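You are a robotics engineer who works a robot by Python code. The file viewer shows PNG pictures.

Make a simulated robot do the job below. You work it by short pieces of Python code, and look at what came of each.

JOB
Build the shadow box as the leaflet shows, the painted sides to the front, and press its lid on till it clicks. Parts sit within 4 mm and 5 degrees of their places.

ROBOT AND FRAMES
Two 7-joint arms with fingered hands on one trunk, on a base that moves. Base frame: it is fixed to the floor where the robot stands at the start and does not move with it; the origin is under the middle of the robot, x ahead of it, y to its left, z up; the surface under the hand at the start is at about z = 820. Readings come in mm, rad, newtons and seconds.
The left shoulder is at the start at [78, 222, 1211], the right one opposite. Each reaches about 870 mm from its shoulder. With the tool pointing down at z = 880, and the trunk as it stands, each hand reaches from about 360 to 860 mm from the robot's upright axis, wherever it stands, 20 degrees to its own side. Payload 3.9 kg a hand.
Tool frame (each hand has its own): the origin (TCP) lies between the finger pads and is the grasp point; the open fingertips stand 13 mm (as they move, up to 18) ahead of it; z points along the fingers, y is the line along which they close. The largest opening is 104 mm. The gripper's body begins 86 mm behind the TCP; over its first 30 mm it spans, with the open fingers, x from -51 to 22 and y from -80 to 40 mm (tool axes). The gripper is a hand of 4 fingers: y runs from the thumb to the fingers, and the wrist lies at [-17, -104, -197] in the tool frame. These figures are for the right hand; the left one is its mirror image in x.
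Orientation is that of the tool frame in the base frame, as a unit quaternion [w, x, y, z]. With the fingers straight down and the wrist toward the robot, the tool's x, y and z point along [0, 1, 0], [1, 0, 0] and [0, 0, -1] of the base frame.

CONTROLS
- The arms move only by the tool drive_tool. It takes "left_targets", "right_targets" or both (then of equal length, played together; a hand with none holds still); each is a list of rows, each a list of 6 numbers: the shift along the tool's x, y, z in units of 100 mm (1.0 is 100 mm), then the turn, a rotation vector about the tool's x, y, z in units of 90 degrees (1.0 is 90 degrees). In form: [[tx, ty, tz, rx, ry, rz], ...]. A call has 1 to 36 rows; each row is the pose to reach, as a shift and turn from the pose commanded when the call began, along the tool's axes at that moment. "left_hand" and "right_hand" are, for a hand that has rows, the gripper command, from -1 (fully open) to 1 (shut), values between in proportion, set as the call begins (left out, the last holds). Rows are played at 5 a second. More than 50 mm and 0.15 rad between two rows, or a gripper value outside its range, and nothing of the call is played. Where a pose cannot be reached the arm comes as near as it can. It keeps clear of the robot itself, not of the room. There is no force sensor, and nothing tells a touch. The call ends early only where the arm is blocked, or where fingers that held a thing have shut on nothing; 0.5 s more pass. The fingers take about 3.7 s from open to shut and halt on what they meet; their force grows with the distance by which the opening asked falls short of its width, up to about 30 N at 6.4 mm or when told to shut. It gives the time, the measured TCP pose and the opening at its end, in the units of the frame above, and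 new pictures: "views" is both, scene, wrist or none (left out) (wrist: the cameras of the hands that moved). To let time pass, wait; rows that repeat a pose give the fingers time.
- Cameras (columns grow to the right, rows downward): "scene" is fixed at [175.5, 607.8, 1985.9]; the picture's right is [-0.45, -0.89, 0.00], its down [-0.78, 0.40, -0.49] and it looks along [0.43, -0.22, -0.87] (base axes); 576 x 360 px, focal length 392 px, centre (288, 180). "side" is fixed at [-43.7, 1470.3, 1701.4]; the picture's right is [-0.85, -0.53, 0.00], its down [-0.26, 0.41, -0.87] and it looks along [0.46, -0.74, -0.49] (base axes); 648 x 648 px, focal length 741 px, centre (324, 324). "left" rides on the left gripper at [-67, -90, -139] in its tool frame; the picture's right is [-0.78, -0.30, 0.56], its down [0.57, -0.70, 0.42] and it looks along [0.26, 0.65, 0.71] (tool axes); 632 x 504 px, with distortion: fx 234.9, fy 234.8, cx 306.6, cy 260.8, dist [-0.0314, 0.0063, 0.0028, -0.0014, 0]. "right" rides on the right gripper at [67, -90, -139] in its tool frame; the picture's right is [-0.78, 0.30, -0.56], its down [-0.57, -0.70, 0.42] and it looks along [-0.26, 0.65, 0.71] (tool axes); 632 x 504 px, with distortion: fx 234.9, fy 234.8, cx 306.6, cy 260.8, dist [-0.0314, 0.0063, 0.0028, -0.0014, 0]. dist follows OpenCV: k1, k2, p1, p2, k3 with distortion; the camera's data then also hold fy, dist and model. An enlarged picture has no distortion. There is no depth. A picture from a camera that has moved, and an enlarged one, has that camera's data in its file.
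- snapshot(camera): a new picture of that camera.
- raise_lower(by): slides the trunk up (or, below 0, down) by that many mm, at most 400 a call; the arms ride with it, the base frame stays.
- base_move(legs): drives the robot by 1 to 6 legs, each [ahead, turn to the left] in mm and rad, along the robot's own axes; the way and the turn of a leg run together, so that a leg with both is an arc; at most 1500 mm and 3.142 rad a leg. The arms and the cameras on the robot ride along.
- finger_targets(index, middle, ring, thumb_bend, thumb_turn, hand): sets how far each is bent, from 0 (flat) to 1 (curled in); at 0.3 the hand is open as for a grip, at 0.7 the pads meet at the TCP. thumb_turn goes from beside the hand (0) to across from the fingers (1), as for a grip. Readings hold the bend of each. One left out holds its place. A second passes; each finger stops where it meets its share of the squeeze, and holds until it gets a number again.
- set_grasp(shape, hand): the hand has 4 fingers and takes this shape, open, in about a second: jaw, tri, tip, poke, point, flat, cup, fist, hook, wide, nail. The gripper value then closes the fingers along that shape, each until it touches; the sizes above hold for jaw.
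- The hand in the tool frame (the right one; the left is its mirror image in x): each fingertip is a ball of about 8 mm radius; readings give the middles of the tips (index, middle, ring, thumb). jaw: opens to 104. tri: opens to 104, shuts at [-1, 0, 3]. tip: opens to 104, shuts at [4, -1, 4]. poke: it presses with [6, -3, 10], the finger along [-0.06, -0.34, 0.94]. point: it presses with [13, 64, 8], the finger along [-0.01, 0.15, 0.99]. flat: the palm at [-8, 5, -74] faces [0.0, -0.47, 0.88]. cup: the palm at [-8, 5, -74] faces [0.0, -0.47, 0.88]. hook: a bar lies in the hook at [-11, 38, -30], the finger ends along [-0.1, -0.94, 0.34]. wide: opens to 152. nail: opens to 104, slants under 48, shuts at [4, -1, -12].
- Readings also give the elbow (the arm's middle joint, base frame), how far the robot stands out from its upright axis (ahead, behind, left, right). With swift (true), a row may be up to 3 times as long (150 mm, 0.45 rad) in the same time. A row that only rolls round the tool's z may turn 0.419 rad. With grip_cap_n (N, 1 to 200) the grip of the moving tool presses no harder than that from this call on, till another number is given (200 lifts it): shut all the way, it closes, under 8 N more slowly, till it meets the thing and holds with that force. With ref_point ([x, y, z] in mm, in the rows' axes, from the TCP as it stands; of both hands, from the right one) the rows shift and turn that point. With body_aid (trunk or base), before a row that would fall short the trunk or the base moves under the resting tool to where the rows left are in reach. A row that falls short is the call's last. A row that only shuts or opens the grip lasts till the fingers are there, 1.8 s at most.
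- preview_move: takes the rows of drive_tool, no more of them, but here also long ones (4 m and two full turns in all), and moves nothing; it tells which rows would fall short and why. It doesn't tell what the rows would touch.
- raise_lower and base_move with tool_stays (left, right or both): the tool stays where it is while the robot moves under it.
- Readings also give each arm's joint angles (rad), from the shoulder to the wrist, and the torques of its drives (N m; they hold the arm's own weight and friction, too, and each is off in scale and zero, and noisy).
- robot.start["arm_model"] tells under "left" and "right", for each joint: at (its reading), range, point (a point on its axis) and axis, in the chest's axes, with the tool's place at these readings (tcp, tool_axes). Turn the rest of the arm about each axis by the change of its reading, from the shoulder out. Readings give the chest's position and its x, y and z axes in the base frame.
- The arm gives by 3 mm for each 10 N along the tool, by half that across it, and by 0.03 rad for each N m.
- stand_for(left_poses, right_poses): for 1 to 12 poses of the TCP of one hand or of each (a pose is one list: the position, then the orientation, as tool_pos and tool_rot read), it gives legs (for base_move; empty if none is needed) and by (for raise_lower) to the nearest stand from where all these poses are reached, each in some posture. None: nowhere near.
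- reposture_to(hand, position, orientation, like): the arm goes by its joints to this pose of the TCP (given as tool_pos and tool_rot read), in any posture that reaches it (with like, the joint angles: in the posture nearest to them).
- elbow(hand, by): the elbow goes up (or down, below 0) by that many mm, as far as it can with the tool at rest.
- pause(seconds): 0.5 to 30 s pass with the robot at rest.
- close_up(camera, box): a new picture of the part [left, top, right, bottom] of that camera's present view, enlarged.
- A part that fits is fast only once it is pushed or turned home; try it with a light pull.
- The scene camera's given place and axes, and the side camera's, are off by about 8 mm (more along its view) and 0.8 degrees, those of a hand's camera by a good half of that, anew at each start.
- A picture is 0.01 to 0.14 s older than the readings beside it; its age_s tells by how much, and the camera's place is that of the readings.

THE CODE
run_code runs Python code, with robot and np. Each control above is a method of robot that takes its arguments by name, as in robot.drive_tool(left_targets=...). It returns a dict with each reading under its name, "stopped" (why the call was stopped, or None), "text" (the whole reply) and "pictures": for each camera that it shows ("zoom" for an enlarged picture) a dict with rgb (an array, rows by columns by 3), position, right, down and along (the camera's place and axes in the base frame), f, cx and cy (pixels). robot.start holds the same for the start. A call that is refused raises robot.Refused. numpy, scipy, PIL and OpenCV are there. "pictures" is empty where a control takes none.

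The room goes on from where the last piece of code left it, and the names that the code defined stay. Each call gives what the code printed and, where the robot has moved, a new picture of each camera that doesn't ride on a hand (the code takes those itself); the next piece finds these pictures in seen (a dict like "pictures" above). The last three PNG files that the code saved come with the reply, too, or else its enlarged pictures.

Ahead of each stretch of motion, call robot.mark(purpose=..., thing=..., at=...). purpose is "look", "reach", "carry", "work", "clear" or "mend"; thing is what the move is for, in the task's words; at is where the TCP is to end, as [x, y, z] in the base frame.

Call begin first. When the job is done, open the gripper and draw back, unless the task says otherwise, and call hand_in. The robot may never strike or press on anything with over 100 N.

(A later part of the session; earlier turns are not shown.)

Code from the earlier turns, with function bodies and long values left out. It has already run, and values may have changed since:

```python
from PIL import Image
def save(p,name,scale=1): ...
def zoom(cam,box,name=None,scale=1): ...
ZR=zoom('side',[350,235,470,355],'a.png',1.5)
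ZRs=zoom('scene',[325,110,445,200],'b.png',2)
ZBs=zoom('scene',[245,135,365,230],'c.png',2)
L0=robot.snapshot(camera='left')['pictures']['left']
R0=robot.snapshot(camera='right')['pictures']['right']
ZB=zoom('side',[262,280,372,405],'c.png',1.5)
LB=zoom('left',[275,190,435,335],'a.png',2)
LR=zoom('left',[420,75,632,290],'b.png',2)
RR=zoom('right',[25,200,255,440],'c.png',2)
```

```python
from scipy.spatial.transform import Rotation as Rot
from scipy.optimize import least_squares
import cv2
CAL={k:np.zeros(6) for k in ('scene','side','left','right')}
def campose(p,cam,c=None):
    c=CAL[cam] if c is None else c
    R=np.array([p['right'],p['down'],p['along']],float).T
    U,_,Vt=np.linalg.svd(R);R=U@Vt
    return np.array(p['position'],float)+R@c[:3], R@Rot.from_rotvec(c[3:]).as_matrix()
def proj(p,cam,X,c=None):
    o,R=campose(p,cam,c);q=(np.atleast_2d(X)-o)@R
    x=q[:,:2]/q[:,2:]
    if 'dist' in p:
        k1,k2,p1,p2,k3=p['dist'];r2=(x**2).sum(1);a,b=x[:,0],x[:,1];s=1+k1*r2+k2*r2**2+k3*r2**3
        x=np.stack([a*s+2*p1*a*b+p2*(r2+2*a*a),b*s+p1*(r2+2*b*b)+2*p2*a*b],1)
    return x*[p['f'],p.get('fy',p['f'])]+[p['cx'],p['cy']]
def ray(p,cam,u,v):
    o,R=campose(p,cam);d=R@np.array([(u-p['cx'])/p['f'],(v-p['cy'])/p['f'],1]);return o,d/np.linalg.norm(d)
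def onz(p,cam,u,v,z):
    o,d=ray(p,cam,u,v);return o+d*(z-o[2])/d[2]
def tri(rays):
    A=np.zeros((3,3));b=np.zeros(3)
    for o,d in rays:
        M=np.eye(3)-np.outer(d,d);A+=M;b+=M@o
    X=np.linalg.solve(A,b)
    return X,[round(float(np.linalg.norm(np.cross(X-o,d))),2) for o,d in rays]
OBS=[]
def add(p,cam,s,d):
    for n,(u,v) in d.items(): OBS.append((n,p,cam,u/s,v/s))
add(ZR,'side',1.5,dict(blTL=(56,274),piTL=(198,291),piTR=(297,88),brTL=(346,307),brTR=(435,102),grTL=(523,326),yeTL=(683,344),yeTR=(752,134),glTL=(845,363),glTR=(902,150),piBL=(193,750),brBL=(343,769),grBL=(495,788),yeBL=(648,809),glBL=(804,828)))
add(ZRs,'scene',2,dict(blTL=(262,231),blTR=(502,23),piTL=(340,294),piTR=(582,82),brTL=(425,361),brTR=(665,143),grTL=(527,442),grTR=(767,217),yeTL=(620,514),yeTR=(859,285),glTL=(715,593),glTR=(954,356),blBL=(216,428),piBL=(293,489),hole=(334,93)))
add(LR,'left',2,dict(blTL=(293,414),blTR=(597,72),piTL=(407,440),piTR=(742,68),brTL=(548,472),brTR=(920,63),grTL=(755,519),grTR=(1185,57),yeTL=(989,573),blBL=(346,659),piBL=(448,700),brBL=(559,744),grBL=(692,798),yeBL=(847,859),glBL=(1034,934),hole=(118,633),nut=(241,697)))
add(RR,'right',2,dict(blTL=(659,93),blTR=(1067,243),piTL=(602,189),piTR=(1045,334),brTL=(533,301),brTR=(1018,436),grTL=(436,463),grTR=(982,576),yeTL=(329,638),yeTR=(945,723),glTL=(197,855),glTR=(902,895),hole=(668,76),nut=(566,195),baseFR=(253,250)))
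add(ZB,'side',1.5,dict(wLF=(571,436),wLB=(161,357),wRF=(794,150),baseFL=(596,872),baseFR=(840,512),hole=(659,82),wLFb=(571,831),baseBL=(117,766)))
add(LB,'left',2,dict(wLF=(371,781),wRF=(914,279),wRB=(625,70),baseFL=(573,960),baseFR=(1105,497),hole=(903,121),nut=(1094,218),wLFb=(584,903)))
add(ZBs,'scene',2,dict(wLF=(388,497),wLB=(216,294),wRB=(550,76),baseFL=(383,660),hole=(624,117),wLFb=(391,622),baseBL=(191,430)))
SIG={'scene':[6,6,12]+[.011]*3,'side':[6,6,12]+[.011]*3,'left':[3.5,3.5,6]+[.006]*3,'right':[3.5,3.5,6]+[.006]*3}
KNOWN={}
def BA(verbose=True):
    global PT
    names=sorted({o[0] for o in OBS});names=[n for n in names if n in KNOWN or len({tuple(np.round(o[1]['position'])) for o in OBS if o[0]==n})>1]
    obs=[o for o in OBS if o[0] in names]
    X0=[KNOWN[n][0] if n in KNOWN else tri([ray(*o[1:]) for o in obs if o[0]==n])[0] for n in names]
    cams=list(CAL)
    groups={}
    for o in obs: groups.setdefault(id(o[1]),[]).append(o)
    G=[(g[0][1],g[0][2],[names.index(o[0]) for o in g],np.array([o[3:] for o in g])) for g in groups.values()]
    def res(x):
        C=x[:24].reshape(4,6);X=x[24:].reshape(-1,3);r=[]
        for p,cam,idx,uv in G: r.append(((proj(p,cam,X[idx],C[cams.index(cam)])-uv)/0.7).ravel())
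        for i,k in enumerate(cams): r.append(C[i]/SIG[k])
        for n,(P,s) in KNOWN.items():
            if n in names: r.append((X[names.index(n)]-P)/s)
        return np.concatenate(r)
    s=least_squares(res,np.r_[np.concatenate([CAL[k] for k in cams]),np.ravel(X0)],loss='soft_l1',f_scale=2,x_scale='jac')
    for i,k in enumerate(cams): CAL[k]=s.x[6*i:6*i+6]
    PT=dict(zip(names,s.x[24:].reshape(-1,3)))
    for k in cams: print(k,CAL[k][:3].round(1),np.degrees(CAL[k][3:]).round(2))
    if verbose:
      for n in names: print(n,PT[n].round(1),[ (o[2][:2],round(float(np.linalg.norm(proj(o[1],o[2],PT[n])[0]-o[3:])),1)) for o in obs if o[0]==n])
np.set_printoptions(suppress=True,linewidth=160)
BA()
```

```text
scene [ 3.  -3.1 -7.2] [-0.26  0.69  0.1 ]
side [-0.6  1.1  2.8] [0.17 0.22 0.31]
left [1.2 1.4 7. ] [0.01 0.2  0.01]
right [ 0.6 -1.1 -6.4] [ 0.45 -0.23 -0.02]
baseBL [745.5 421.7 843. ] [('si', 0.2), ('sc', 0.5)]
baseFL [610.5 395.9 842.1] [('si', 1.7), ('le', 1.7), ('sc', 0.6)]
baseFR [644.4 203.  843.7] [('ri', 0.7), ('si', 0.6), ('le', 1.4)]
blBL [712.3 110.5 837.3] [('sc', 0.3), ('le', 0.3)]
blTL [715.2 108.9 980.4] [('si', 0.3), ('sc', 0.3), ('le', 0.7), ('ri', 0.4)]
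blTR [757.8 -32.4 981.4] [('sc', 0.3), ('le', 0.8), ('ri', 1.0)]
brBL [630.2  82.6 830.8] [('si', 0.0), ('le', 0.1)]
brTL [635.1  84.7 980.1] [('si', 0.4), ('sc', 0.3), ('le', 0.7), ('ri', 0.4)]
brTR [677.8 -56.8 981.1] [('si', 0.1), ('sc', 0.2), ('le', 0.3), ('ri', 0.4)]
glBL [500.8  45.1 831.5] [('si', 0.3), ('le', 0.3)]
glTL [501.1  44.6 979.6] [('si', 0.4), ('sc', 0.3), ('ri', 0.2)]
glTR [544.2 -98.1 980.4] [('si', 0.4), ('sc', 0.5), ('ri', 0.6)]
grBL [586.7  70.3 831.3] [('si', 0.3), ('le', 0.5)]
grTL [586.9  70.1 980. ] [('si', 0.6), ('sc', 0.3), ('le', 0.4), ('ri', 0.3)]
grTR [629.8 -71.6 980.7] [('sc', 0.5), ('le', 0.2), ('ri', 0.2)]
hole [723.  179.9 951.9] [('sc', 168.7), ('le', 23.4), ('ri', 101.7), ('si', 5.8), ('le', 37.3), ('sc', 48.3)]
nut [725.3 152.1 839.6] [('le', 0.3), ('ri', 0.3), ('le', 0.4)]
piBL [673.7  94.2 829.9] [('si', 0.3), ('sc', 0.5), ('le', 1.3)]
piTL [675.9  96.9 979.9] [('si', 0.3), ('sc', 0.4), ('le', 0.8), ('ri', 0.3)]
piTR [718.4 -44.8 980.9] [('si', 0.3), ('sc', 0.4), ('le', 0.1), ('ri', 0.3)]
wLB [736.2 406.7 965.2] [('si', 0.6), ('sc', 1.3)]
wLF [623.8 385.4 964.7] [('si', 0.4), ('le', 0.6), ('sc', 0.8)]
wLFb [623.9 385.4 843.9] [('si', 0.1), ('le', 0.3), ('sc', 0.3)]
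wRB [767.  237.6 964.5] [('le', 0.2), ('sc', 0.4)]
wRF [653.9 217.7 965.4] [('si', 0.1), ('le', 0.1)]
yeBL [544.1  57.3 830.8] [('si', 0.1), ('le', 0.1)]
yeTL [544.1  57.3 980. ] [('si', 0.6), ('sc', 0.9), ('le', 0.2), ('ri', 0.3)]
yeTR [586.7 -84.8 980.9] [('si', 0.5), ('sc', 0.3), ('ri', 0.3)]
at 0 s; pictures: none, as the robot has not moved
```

```python
OBS[:]=[o for o in OBS if not (o[0]=='hole' and o[1] is ZRs) and o[0] not in('baseFL','baseFR')]
BA()
LL=zoom('left',[345,290,515,445],'a.png',2)
ZL=zoom('side',[350,345,450,435],'b.png',1.5)
ZLs=zoom('scene',[275,205,371,280],'c.png',2)
```

```text
scene [ 2.  -1.3 -2.7] [-0.21  0.76  0.11]
side [0.6 2.5 6.6] [0.23 0.22 0.25]
left [0.2 2.8 7.7] [ 0.11  0.31 -0.02]
right [ 3.1 -1.3 -5.5] [ 0.4  -0.99  0.21]
baseBL [744.2 421.1 843.6] [('si', 0.2), ('sc', 0.3)]
blBL [710.3 111.8 839.9] [('sc', 0.3), ('le', 0.3)]
blTL [713.3 110.6 982. ] [('si', 0.6), ('sc', 0.5), ('le', 1.0), ('ri', 0.9)]
blTR [755.1 -29.9 983.6] [('sc', 0.3), ('le', 0.7), ('ri', 0.6)]
brBL [628.9  83.9 832.7] [('si', 0.1), ('le', 0.1)]
brTL [633.6  86.6 981.7] [('si', 0.6), ('sc', 0.4), ('le', 0.7), ('ri', 0.8)]
brTR [676.1 -54.4 982.8] [('si', 0.4), ('sc', 0.3), ('le', 0.2), ('ri', 0.6)]
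glBL [500.   46.8 833.6] [('si', 0.7), ('le', 0.6)]
glTL [500.1  46.5 981.2] [('si', 0.6), ('sc', 0.1), ('ri', 0.6)]
glTR [543.3 -95.8 982. ] [('si', 0.5), ('sc', 0.8), ('ri', 0.7)]
grBL [585.6  71.8 833.3] [('si', 0.2), ('le', 0.2)]
grTL [585.7  72.  981.6] [('si', 0.5), ('sc', 0.4), ('le', 0.4), ('ri', 0.2)]
grTR [628.3 -69.2 982.4] [('sc', 0.5), ('le', 0.2), ('ri', 0.2)]
hole [717.6 184.9 953.1] [('le', 17.2), ('ri', 109.0), ('si', 7.4), ('le', 27.7), ('sc', 46.6)]
nut [720.8 154.1 846. ] [('le', 0.2), ('ri', 0.5), ('le', 0.4)]
piBL [672.3  95.4 831.7] [('si', 0.3), ('sc', 0.6), ('le', 1.2)]
piTL [674.2  98.7 981.5] [('si', 0.5), ('sc', 0.1), ('le', 1.0), ('ri', 0.5)]
piTR [716.5 -42.4 982.6] [('si', 0.6), ('sc', 0.4), ('le', 0.2), ('ri', 0.5)]
wLB [734.8 406.4 965.6] [('si', 0.6), ('sc', 1.3)]
wLF [622.6 385.5 965.6] [('si', 0.2), ('le', 0.2), ('sc', 0.6)]
wLFb [622.8 385.2 845.1] [('si', 0.4), ('le', 0.3), ('sc', 0.5)]
wRB [764.8 238.4 966.1] [('le', 0.2), ('sc', 0.3)]
wRF [652.4 218.7 966.6] [('si', 0.1), ('le', 0.1)]
yeBL [543.1  58.9 832.9] [('si', 0.3), ('le', 0.4)]
yeTL [543.   59.3 981.6] [('si', 0.4), ('sc', 1.0), ('le', 0.1), ('ri', 0.5)]
yeTR [585.5 -82.4 982.6] [('si', 0.4), ('sc', 0.3), ('ri', 0.4)]
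at 0 s; pictures: a.png, b.png, c.png
```

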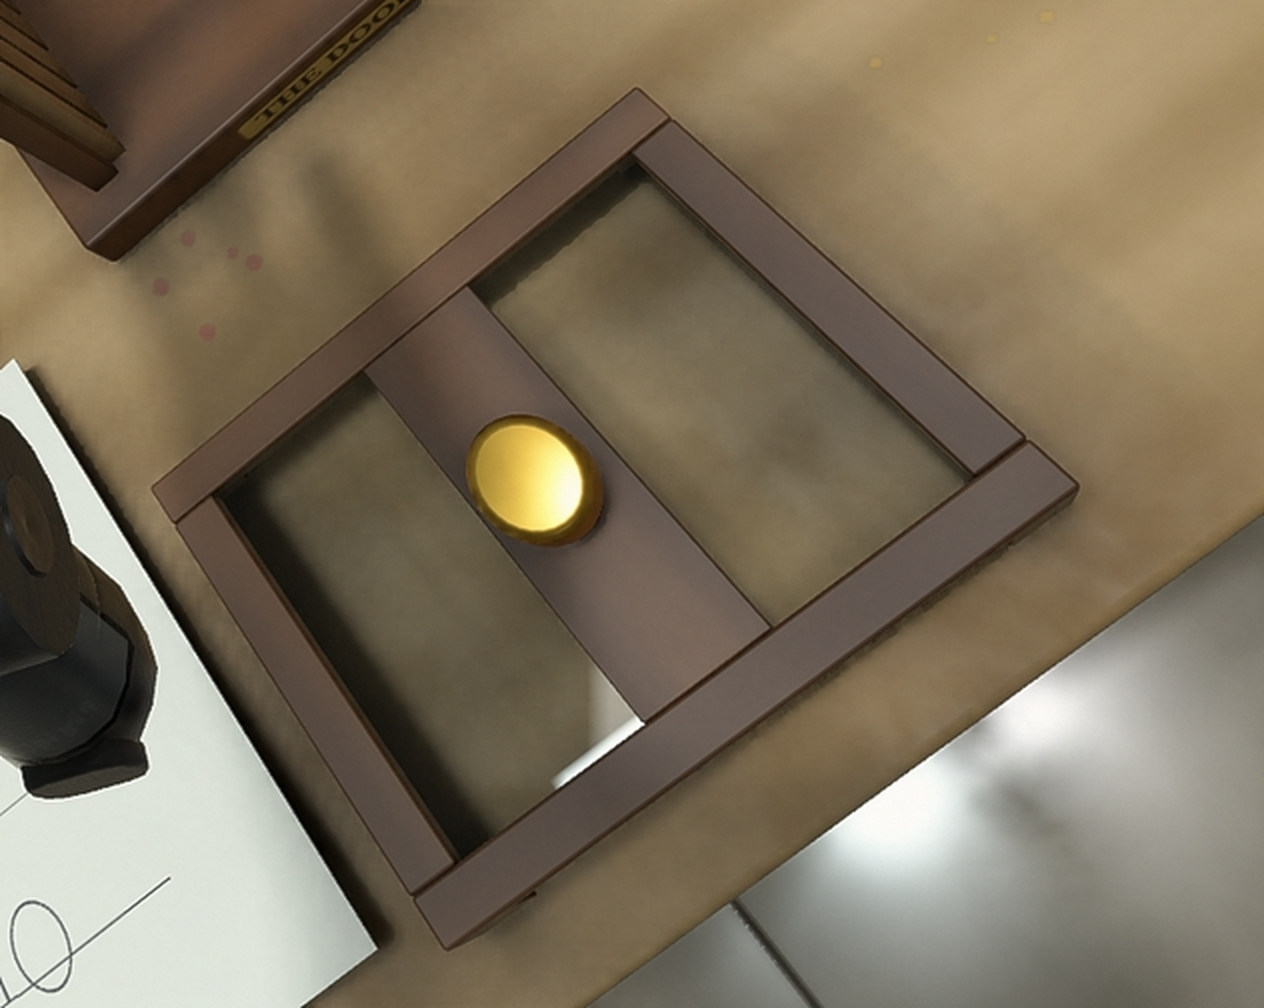

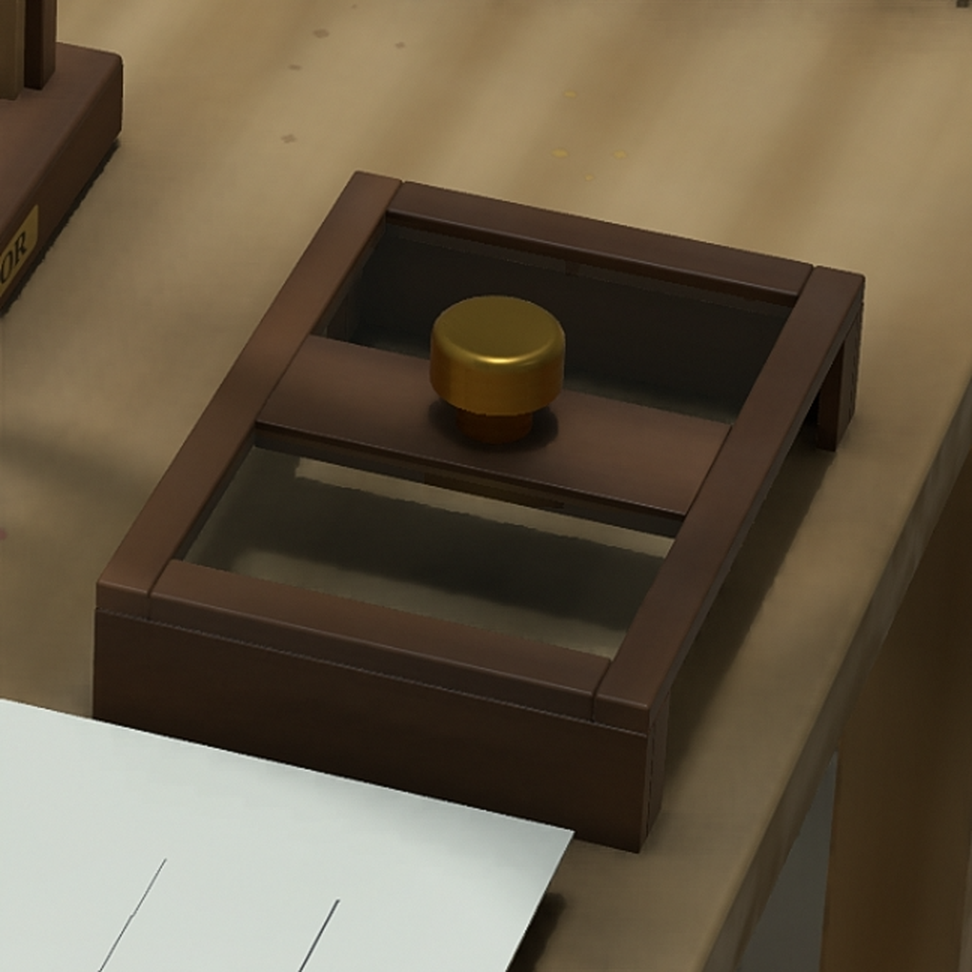

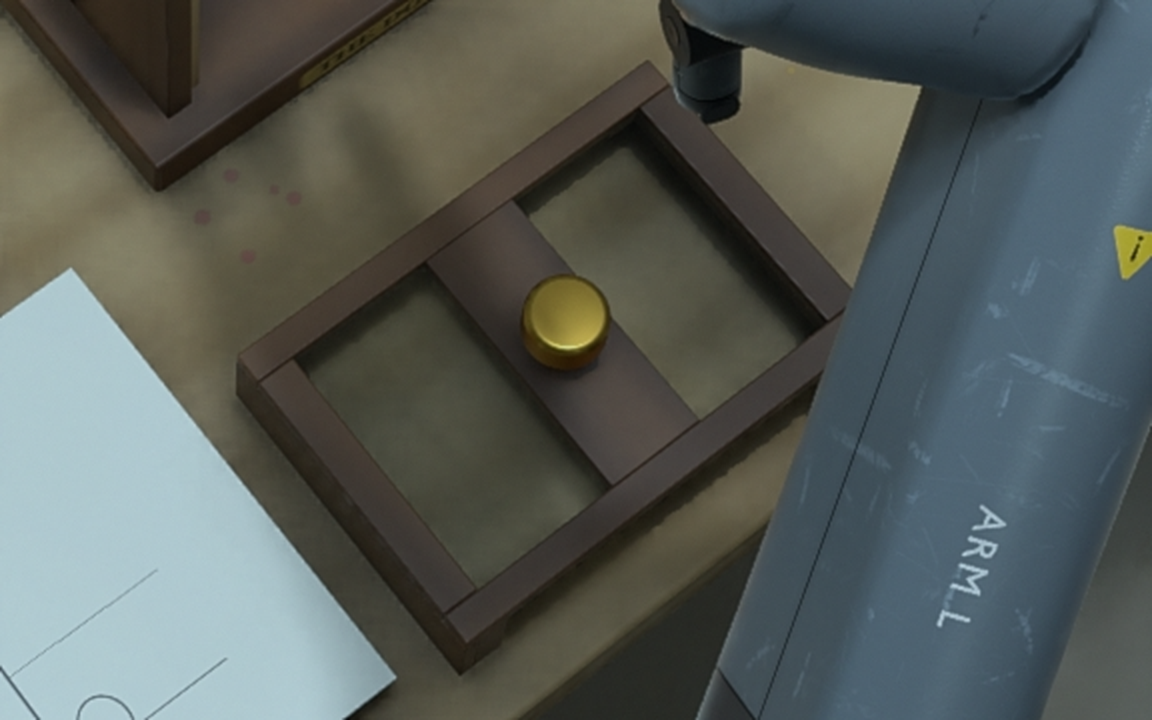

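```python
OBS[:]=[o for o in OBS if not (o[0]=='hole' and o[1] is ZB)]
add(ZB,'side',1.5,dict(hole2=(659,82),sp1=(656,902),sp2=(738,894),sp3=(655,941),sp4=(732,950)));add(ZRs,'scene',2,dict(hole2=(334,93)))
add(LL,'left',2,dict(lidBL=(153,488),lidBR=(638,88),lidFR=(1078,486),lidFL=(447,948),knob=(528,477),sp1=(188,238),sp2=(254,263),sp3=(161,287),sp4=(208,332),papA=(16,359),papB=(378,949),lidJ1=(176,523),lidJ2=(670,118),lidJ3=(1026,440),lidJ4=(413,896),ys1=(875,63),ys2=(1047,17)))
add(ZL,'side',1.5,dict(lidBL=(97,582),lidBR=(356,171),lidFR=(864,276),lidFL=(648,709),knob=(498,329),papB=(574,831),lidJ1=(149,594),lidJ2=(403,181),lidJ3=(814,266),lidJ4=(594,697),ys1=(560,153),ys2=(570,93)))
add(ZLs,'scene',2,dict(lidBL=(238,355),lidBR=(648,61),lidFL=(465,640),knob=(567,314),sp1=(231,176),sp2=(294,199),sp3=(202,216),sp4=(248,257),papA=(71,268),papB=(397,678),lidJ1=(259,381),lidJ2=(669,85),lidJ4=(444,614)))
BA()
def ang(a,b):
    d=PT[b]-PT[a];return round(float(np.linalg.norm(d)),1),round(float(np.degrees(np.arctan2(d[1],d[0]))),2)
for a,b in [('wLF','wLB'),('wRF','wRB'),('wRF','wLF'),('wRB','wLB'),('lidFL','lidBL'),('lidFR','lidBR'),('lidFR','lidFL'),('lidBR','lidBL')]+[(k+'TR',k+'TL') for k in ('bl','pi','br','gr','ye','gl')]: print(a,b,ang(a,b))
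T1=zoom('side',[270,285,365,345],'a.png',2)
T2=zoom('left',[340,195,410,245],'b.png',2)
T3=zoom('left',[275,248,345,310],'c.png',2)
print(T1['f'],T2['f'],T3['f'])
```

```text
scene [ 4.  -1.9 -8.1] [-0.18  0.61  0.14]
side [ 0.7 -0.6 -0.2] [0.05 0.14 0.3 ]
left [1.4 1.4 8.4] [0.04 0.23 0.06]
right [ 0.3 -1.8 -4.6] [ 0.23 -0.04 -0.08]
baseBL [747.3 421.5 840.2] [('si', 0.1), ('sc', 0.2)]
blBL [714.6 109.4 833.8] [('sc', 0.0), ('le', 0.0)]
blTL [717.2 107.6 977.6] [('si', 0.1), ('sc', 0.2), ('le', 0.3), ('ri', 0.1)]
blTR [760.1 -34.3 978.4] [('sc', 0.3), ('le', 0.7), ('ri', 0.7)]
brBL [631.5  81.9 827.9] [('si', 0.0), ('le', 0.0)]
brTL [636.8  83.5 977.4] [('si', 0.3), ('sc', 0.3), ('le', 0.3), ('ri', 0.3)]
brTR [679.7 -58.8 978.1] [('si', 0.1), ('sc', 0.1), ('le', 0.3), ('ri', 0.5)]
glBL [501.6  44.5 828.8] [('si', 0.3), ('le', 0.3)]
glTL [502.3  43.5 977.2] [('si', 0.1), ('sc', 0.3), ('ri', 0.1)]
glTR [545.4 -99.7 977.7] [('si', 0.1), ('sc', 0.4), ('ri', 0.2)]
grBL [587.8  69.6 828.5] [('si', 0.3), ('le', 0.4)]
grTL [588.4  68.9 977.4] [('si', 0.2), ('sc', 0.3), ('le', 0.1), ('ri', 0.1)]
grTR [631.3 -73.4 978. ] [('sc', 0.4), ('le', 0.2), ('ri', 0.3)]
hole [812.3 168.  824.3] [('le', 0.6), ('ri', 0.1), ('le', 0.4), ('sc', 0.2)]
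hole2 [850.9 -38.4 824.1] [('si', 0.0), ('sc', 0.1)]
knob [494.7 311.6 877. ] [('le', 0.4), ('si', 0.5), ('sc', 0.5)]
lidBL [537.5 405.6 853. ] [('le', 0.6), ('si', 0.4), ('sc', 0.2)]
lidBR [566.3 237.2 853.5] [('le', 0.3), ('si', 0.4), ('sc', 0.4)]
lidFL [423.2 385.7 852.5] [('le', 0.0), ('si', 0.5), ('sc', 1.3)]
lidFR [452.  217.6 853.4] [('le', 0.2), ('si', 0.2)]
lidJ1 [526.7 403.6 852.8] [('le', 0.0), ('si', 0.1), ('sc', 0.1)]
lidJ2 [555.5 235.6 853.5] [('le', 0.4), ('si', 0.1), ('sc', 0.3)]
lidJ3 [462.9 219.7 853.4] [('le', 0.0), ('si', 0.0)]
lidJ4 [434.  387.7 852.5] [('le', 0.1), ('si', 0.0), ('sc', 0.1)]
nut [728.5 151.  834.5] [('le', 0.4), ('ri', 0.3), ('le', 0.1)]
papA [595.2 437.  833.7] [('le', 0.2), ('sc', 0.2)]
papB [427.7 407.  834.1] [('le', 0.1), ('si', 0.3), ('sc', 0.7)]
piBL [675.4  93.3 826.8] [('si', 0.1), ('sc', 1.0), ('le', 1.4)]
piTL [677.7  95.7 977.2] [('si', 0.4), ('sc', 0.4), ('le', 0.6), ('ri', 0.3)]
piTR [720.6 -46.7 977.9] [('si', 0.2), ('sc', 0.3), ('le', 0.1), ('ri', 0.4)]
sp1 [606.2 372.3 817.8] [('si', 0.1), ('le', 0.4), ('sc', 0.3)]
sp2 [589.3 357.3 817.6] [('si', 0.3), ('le', 0.1), ('sc', 0.4)]
sp3 [597.4 387.6 817.5] [('si', 0.2), ('le', 0.2), ('sc', 0.5)]
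sp4 [577.9 380.5 817.5] [('si', 0.1), ('le', 0.3), ('sc', 0.2)]
wLB [737.8 406.5 963. ] [('si', 0.4), ('sc', 0.8)]
wLF [624.8 385.5 963.1] [('si', 0.2), ('le', 0.2), ('sc', 0.7)]
wLFb [625.  385.5 841.7] [('si', 0.5), ('le', 0.2), ('sc', 0.8)]
wRB [768.7 237.3 962.6] [('le', 0.0), ('sc', 0.0)]
wRF [655.  217.6 963.4] [('si', 0.2), ('le', 0.2)]
yeBL [545.1  56.6 828. ] [('si', 0.1), ('le', 0.1)]
yeTL [545.4  56.2 977.4] [('si', 0.1), ('sc', 1.0), ('le', 0.5), ('ri', 0.1)]
yeTR [588.1 -86.5 978.1] [('si', 0.2), ('sc', 0.4), ('ri', 0.0)]
ys1 [545.4 187.  838.8] [('le', 5.3), ('si', 14.8)]
ys2 [539.4 152.  838.3] [('le', 3.3), ('si', 39.2)]
wLF wLB (115.0, 10.51)
wRF wRB (115.4, 9.87)
wRF wLF (170.6, 100.19)
wRB wLB (171.9, 100.34)
lidFL lidBL (116.0, 9.89)
lidFR lidBR (116.0, 9.73)
lidFR lidFL (170.5, 99.72)
lidBR lidBL (170.8, 99.7)
blTR blTL (148.2, 106.85)
piTR piTL (148.7, 106.75)
brTR brTL (148.6, 106.8)
grTR grTL (148.7, 106.77)
yeTR yeTL (149.0, 106.67)
glTR glTL (149.5, 106.76)
5052.5 2086.0 1908.4
at 0 s; pictures: a.png, b.png, c.png
```

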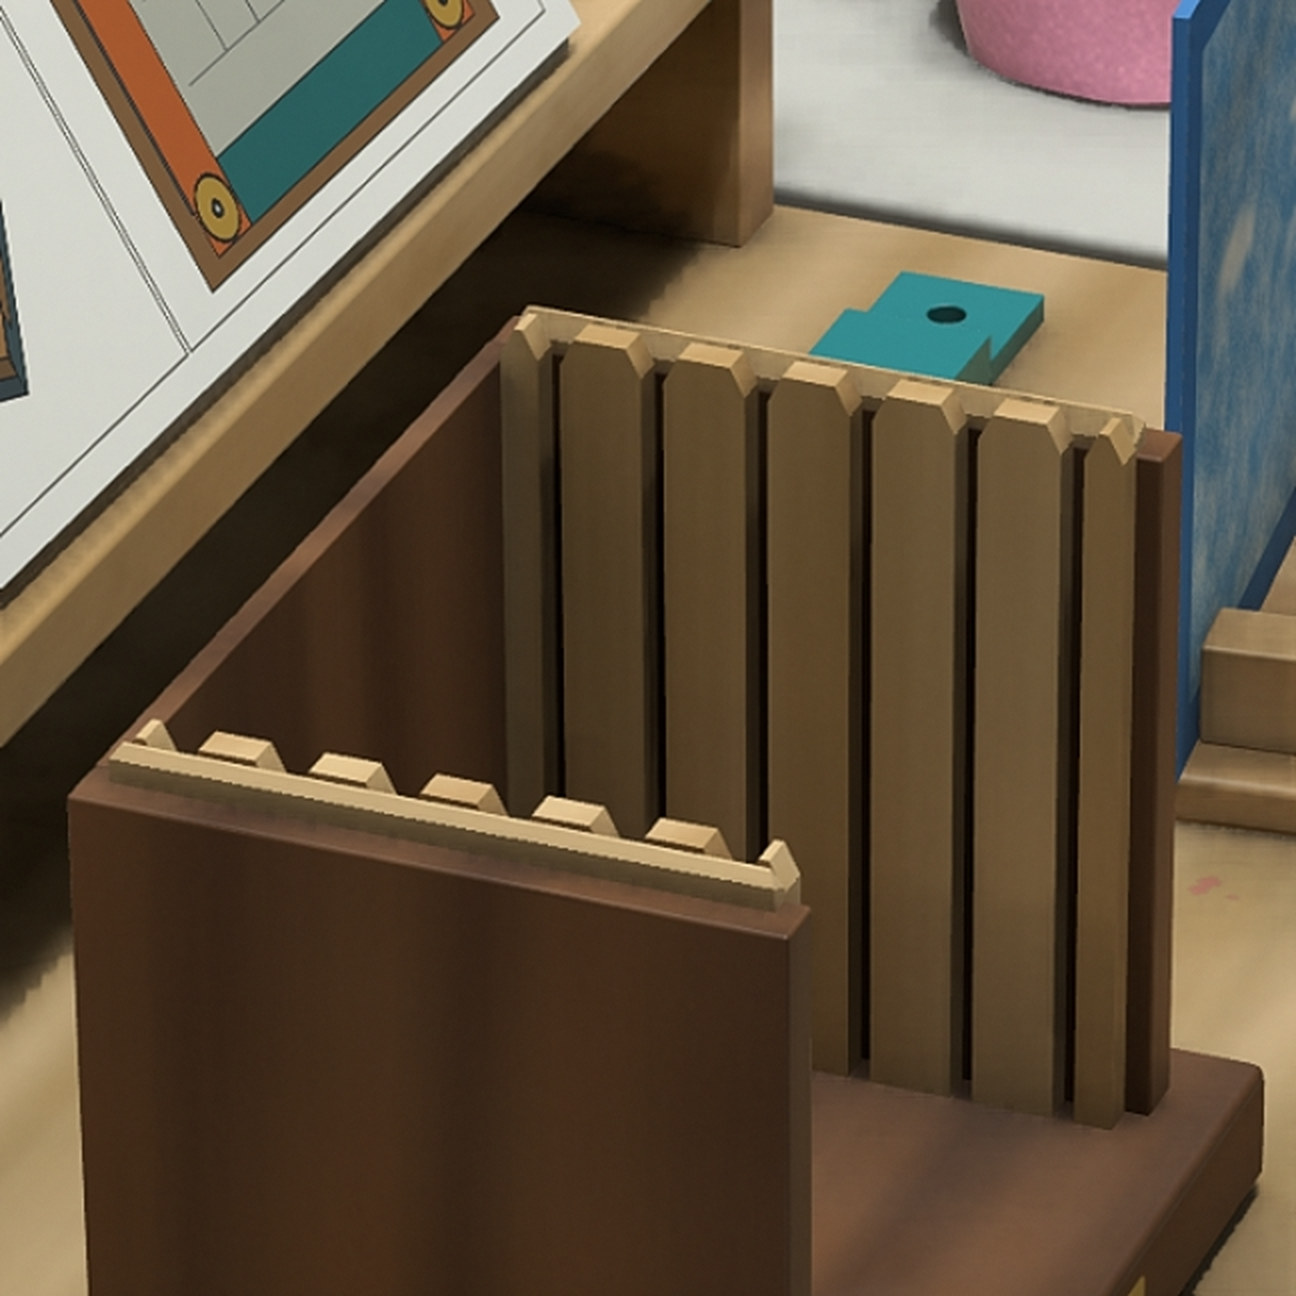

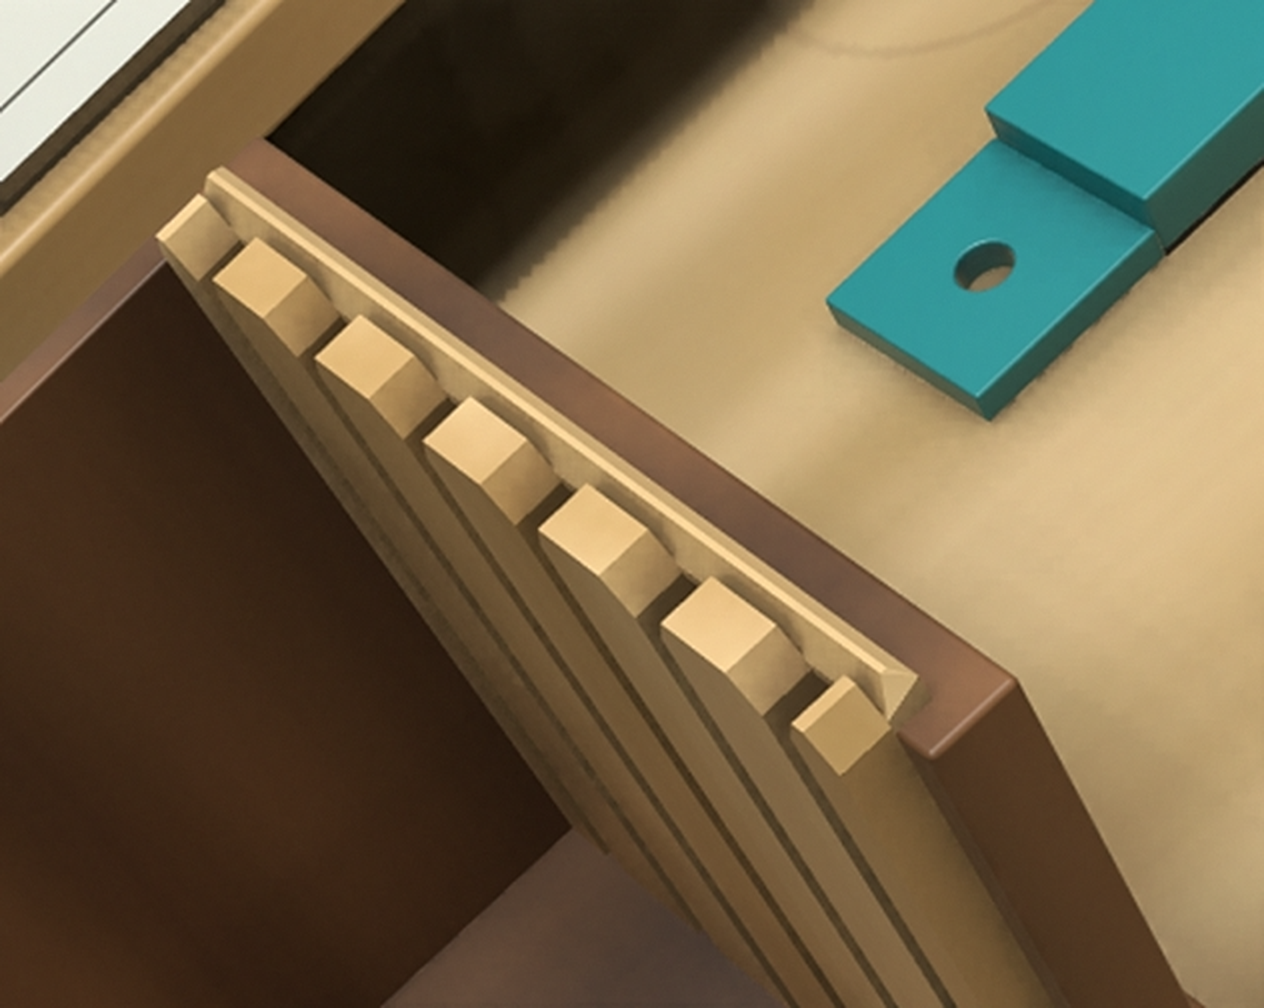

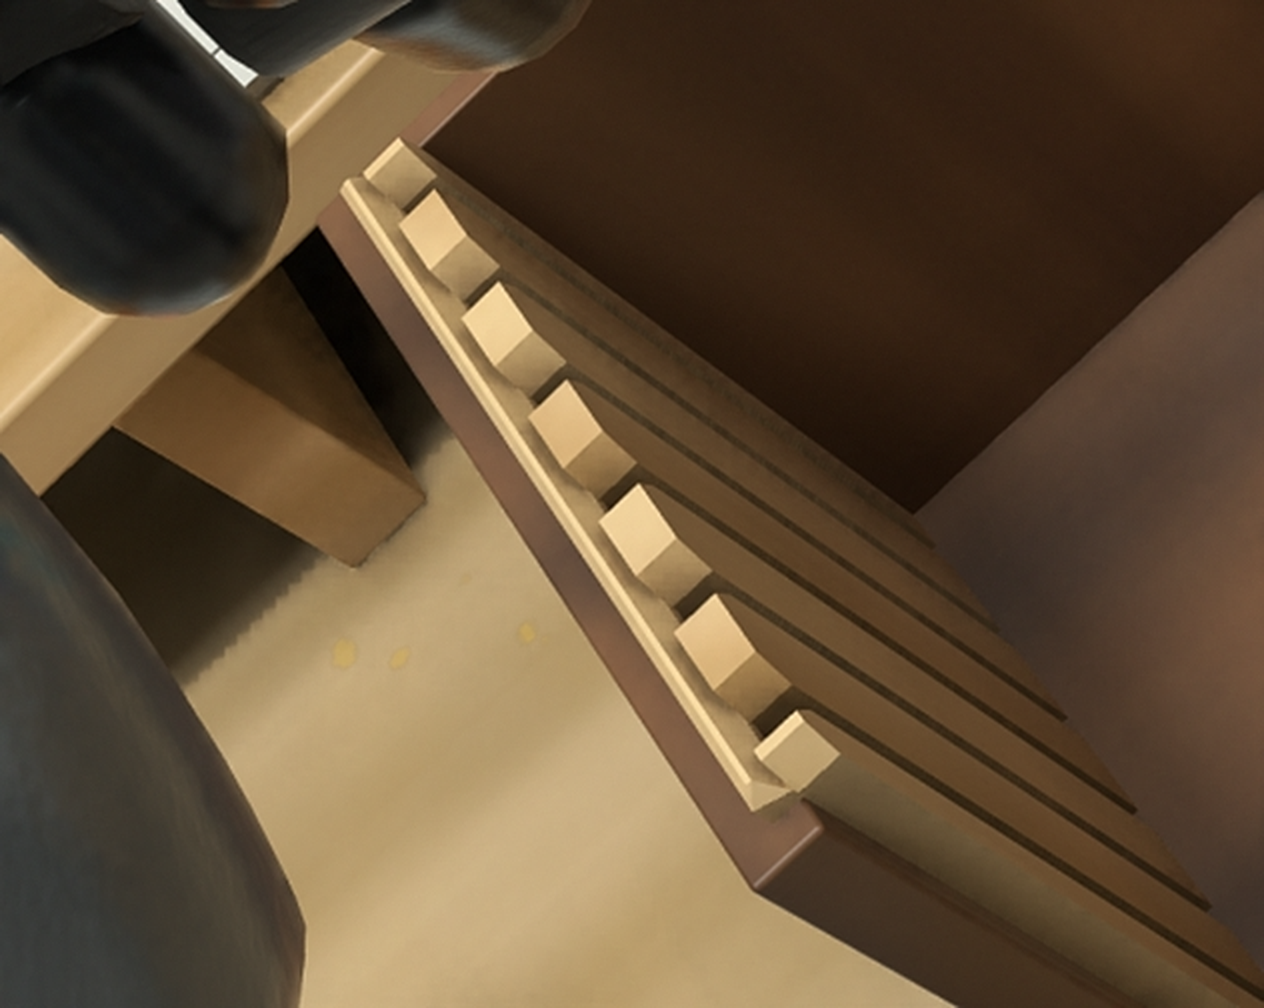

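```python
OBS[:]=[o for o in OBS if not o[0].startswith('ys')]
def addteeth(p,cam,s,w,order,rows):
    for i,r in enumerate(rows):
        if r: add(p,cam,s,{f't{w}{i+1}{k}':uv for k,uv in zip(order,r) if uv})
addteeth(T2,'left',2,'R',['ib','ob','of','if'],[[(214,279),(257,238),(307,276),(263,318)],[(316,358),(361,316),(414,356),(370,398)],[(424,441),(471,397),(527,440),(481,484)],[(540,530),(588,484),(648,529),(600,575)],[(662,624),(711,577),(776,624),(726,672)]])
addteeth(T1,'side',2,'R',['ib','ob','of','if'],[[(577,341),(589,325),(640,334),(628,350)],[(680,360),(692,343),(744,352),(732,369)],[(784,378),(795,362),(848,371),(837,388)],[(888,397),(900,380),(952,389),(942,406)],[(994,416),(1005,398),(1059,408),(1048,425)]])
addteeth(T1,'side',2,'L',['ib','if','of','ob'],[[(217,731),(270,741),(254,761),(199,751)],[(326,752),(381,762),(364,783),(310,773)],[(437,773),(492,784),(476,805),(421,794)],[(548,795),(604,806),(589,827),(533,816)],[(661,817),(718,828),(703,850),(646,838)]])
addteeth(T3,'left',2,'L',['ib','ob','of','if'],[[(436,190),(401,224),(432,268),(467,234)],[(499,282),(463,318),(496,365),(532,330)],[(567,380),(529,417),(564,468),(602,430)],[(639,484),(600,522),(637,576),(677,538)],[(716,594),(675,634),(714,691),(755,651)]])
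BA(False)
def boxframe():
    global BC,BYAW,BR
    Ls=np.array([PT[f'tL{i}{k}'] for i in range(1,6) for k in ('ib','ob','of','if')]);Rs=np.array([PT[f'tR{i}{k}'] for i in range(1,6) for k in ('ib','ob','of','if')])
    BC=(Ls.mean(0)+Rs.mean(0))/2;d=Ls.mean(0)-Rs.mean(0);BYAW=np.arctan2(d[1],d[0])-np.pi/2
    BR=Rot.from_euler('z',BYAW).as_matrix();print('box',BC.round(2),np.degrees(BYAW).round(2),d.round(1))
boxframe()
def tob(X): return (np.array(X)-[BC[0],BC[1],0])@BR
def fromb(x): return np.array(x)@BR.T+[BC[0],BC[1],0]
for n in PT:
    if n[0] in 'tw': print(n,tob(PT[n]).round(1),[round(float(np.linalg.norm(proj(o[1],o[2],PT[n])[0]-o[3:])),1) for o in OBS if o[0]==n])
# leaflet of the paper stretcher, behind the box
S=robot.start['pictures']
for a,b in [((192,70),(155,217)),((309,23),(254,163)),((232,169),(229,350)),((335,110),(313,271))]:
    print(tri([ray(S['scene'],'scene',*a),ray(S['side'],'side',*b)]))
```

```text
scene [ 4.7 -2.  -8.1] [-0.18  0.58  0.16]
side [ 1.1 -0.2 -1.1] [0.07 0.13 0.35]
left [1.4 1.1 8.6] [0.02 0.25 0.1 ]
right [ 0.1 -2.  -4.7] [ 0.19 -0.01 -0.09]
box [696.76 311.96 969.43] 10.06 [-25.4 143.4  -0.1]
tL1ib [ 40.3  69.9 969.5] [0.2, 0.2]
tL1if [ 31.6  69.8 969.5] [0.3, 0.3]
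tL1ob [ 40.6  75.8 969.1] [0.0, 0.0]
tL1of [ 31.7  75.6 969.2] [0.2, 0.2]
tL2ib [ 22.4  69.9 969.6] [0.2, 0.2]
tL2if [ 13.5  69.9 969.6] [0.3, 0.2]
tL2ob [ 22.5  75.9 969.2] [0.3, 0.2]
tL2of [ 13.7  75.8 969.2] [0.1, 0.1]
tL3ib [  4.4  69.9 969.6] [0.3, 0.2]
tL3if [ -4.5  69.8 969.6] [0.2, 0.1]
tL3ob [  4.5  75.9 969.3] [0.2, 0.1]
tL3of [ -4.4  75.9 969.2] [0.1, 0.1]
tL4ib [-13.6  69.9 969.5] [0.5, 0.3]
tL4if [-22.5  69.8 969.4] [0.5, 0.3]
tL4ob [-13.6  75.9 969.2] [0.1, 0.1]
tL4of [-22.5  75.8 969.2] [0.1, 0.1]
tL5ib [-31.6  69.8 969.4] [0.4, 0.3]
tL5if [-40.6  69.8 969.5] [0.0, 0.0]
tL5ob [-31.6  75.9 969.2] [0.0, 0.0]
tL5of [-40.5  75.9 969.1] [0.5, 0.3]
tR1ib [ 40.3 -69.8 969.7] [0.5, 0.7]
tR1if [ 31.3 -69.7 969.8] [0.4, 0.6]
tR1ob [ 40.5 -75.7 969.6] [0.0, 0.0]
tR1of [ 31.6 -75.7 969.6] [0.0, 0.1]
tR2ib [ 22.4 -69.8 969.6] [0.4, 0.7]
tR2if [ 13.4 -69.9 969.5] [0.4, 0.7]
tR2ob [ 22.5 -75.7 969.5] [0.2, 0.4]
tR2of [ 13.5 -75.7 969.6] [0.1, 0.2]
tR3ib [  4.4 -69.8 969.6] [0.3, 0.5]
tR3if [ -4.6 -69.9 969.5] [0.5, 0.9]
tR3ob [  4.7 -75.9 969.3] [0.2, 0.4]
tR3of [ -4.4 -75.8 969.5] [0.0, 0.1]
tR4ib [-13.5 -69.9 969.3] [0.1, 0.1]
tR4if [-22.6 -70.  969.5] [0.3, 0.5]
tR4ob [-13.4 -75.9 969.3] [0.3, 0.5]
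tR4of [-22.3 -75.9 969.4] [0.3, 0.5]
tR5ib [-31.5 -69.9 969.3] [0.1, 0.3]
tR5if [-40.5 -70.  969.5] [0.3, 0.6]
tR5ob [-31.4 -75.9 969.5] [0.4, 0.7]
tR5of [-40.3 -76.  969.5] [0.0, 0.0]
wLB [ 57.1  85.8 963.1] [0.4, 1.0]
wLF [-57.9  84.9 963. ] [0.2, 0.2, 0.8]
wLFb [-57.6  84.9 841.6] [0.4, 0.1, 0.8]
wRB [ 58.  -86.3 962.2] [0.0, 0.0]
wRF [-57.6 -85.8 963.4] [0.1, 0.1]
(array([ 995.38760351,  463.58675186, 1174.16615834]), [12.31, 12.31])
(array([1028.03659114,   76.96821143, 1173.62493398]), [4.17, 4.17])
(array([820.14026379, 460.64727876, 908.10125954]), [0.65, 0.65])
(array([879.99292261,  41.44521568, 905.58832467]), [1.18, 1.18])
at 0 s; pictures: none, as the robot has not moved
```

```python
from PIL import ImageDraw
def q2R(q): return Rot.from_quat([q[1],q[2],q[3],q[0]]).as_matrix()
def R2q(R):
    x,y,z,w=Rot.from_matrix(R).as_quat();return [w,x,y,z]
ST=robot.start
def pose(h,st=None):
    st=st or ST;return np.array(st[h+'_tool_pos'],float),q2R(st[h+'_tool_rot'])
def tips(h,st=None):
    st=st or ST;p,R=pose(h,st);return p+np.array(st[h+'_fingertips'])@R.T
def look(cam,X,half):
    p=robot.snapshot(camera=cam)['pictures'][cam];u,v=proj(p,cam,X)[0];H,W=p['rgb'].shape[:2]
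    hv=half*H/W;u=np.clip(u,half,W-half);v=np.clip(v,hv,H-hv)
    return zoom(cam,[float(u-half),float(v-hv),float(u+half),float(v+hv)])
def show(p,cam,name,s=2,balls=(),lines=(),pts=(),gain=1):
    im=Image.fromarray((255*(np.asarray(p['rgb'])/255.)**(1/gain)).astype('uint8'));im=im.resize((int(im.width*s),int(im.height*s)),Image.LANCZOS);d=ImageDraw.Draw(im)
    o,R=campose(p,cam)
    for X in balls:
        v=X-o;v/=np.linalg.norm(v);a=np.cross(v,[0,0,1.]);a/=np.linalg.norm(a);b=np.cross(v,a)
        for u,w in proj(p,cam,[X+8*(a*np.cos(t)+b*np.sin(t)) for t in np.linspace(0,6.283,40)]+[X])*s: d.ellipse([u-1,w-1,u+1,w+1],fill=(255,0,0))
    for L in lines: d.line([tuple(x) for x in proj(p,cam,L)*s],fill=(255,0,0),width=1)
    for X in pts:
        u,w=proj(p,cam,X)[0]*s;d.ellipse([u-2,w-2,u+2,w+2],fill=(255,0,0))
    if name: im.save(name)
    return im
tl=tips('left');tr=tips('right')
F1=look('side',tl.mean(0)+[-25,0,0],54);show(F1,'side','a.png',1.5,tl,gain=1.6)
F2=look('left',tl[:3].mean(0),52);show(F2,'left','b.png',1.5,tl,gain=1.6)
F3=look('scene',tr.mean(0)+[-25,0,0],48);show(F3,'scene','c.png',2,tr,gain=1.6)
print(proj(F1,'side',tl)*1.5,proj(F2,'left',tl)*1.5,proj(F3,'scene',tr)*2)
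print(ST['left_tool_pos'],ST['left_tool_rot'])
```

```text
[[299.31135497 404.7292205 ]
 [246.85244872 442.78247337]
 [190.78820294 460.7438834 ]
 [791.75089146 536.54559538]] [[ 660.02813003  250.35757416]
 [ 494.04814075  380.9410328 ]
 [ 280.76060003  500.64255825]
 [1021.37461427 1672.63598365]] [[360.10033355 232.68288137]
 [434.04043269 200.74870211]
 [520.44168616 157.03197954]
 [726.33758813 568.58491716]]
[511.8, 325.1, 1148.0] [0.0, 0.707, 0.707, 0.001]
at 0 s; pictures: a.png, b.png, c.png
```

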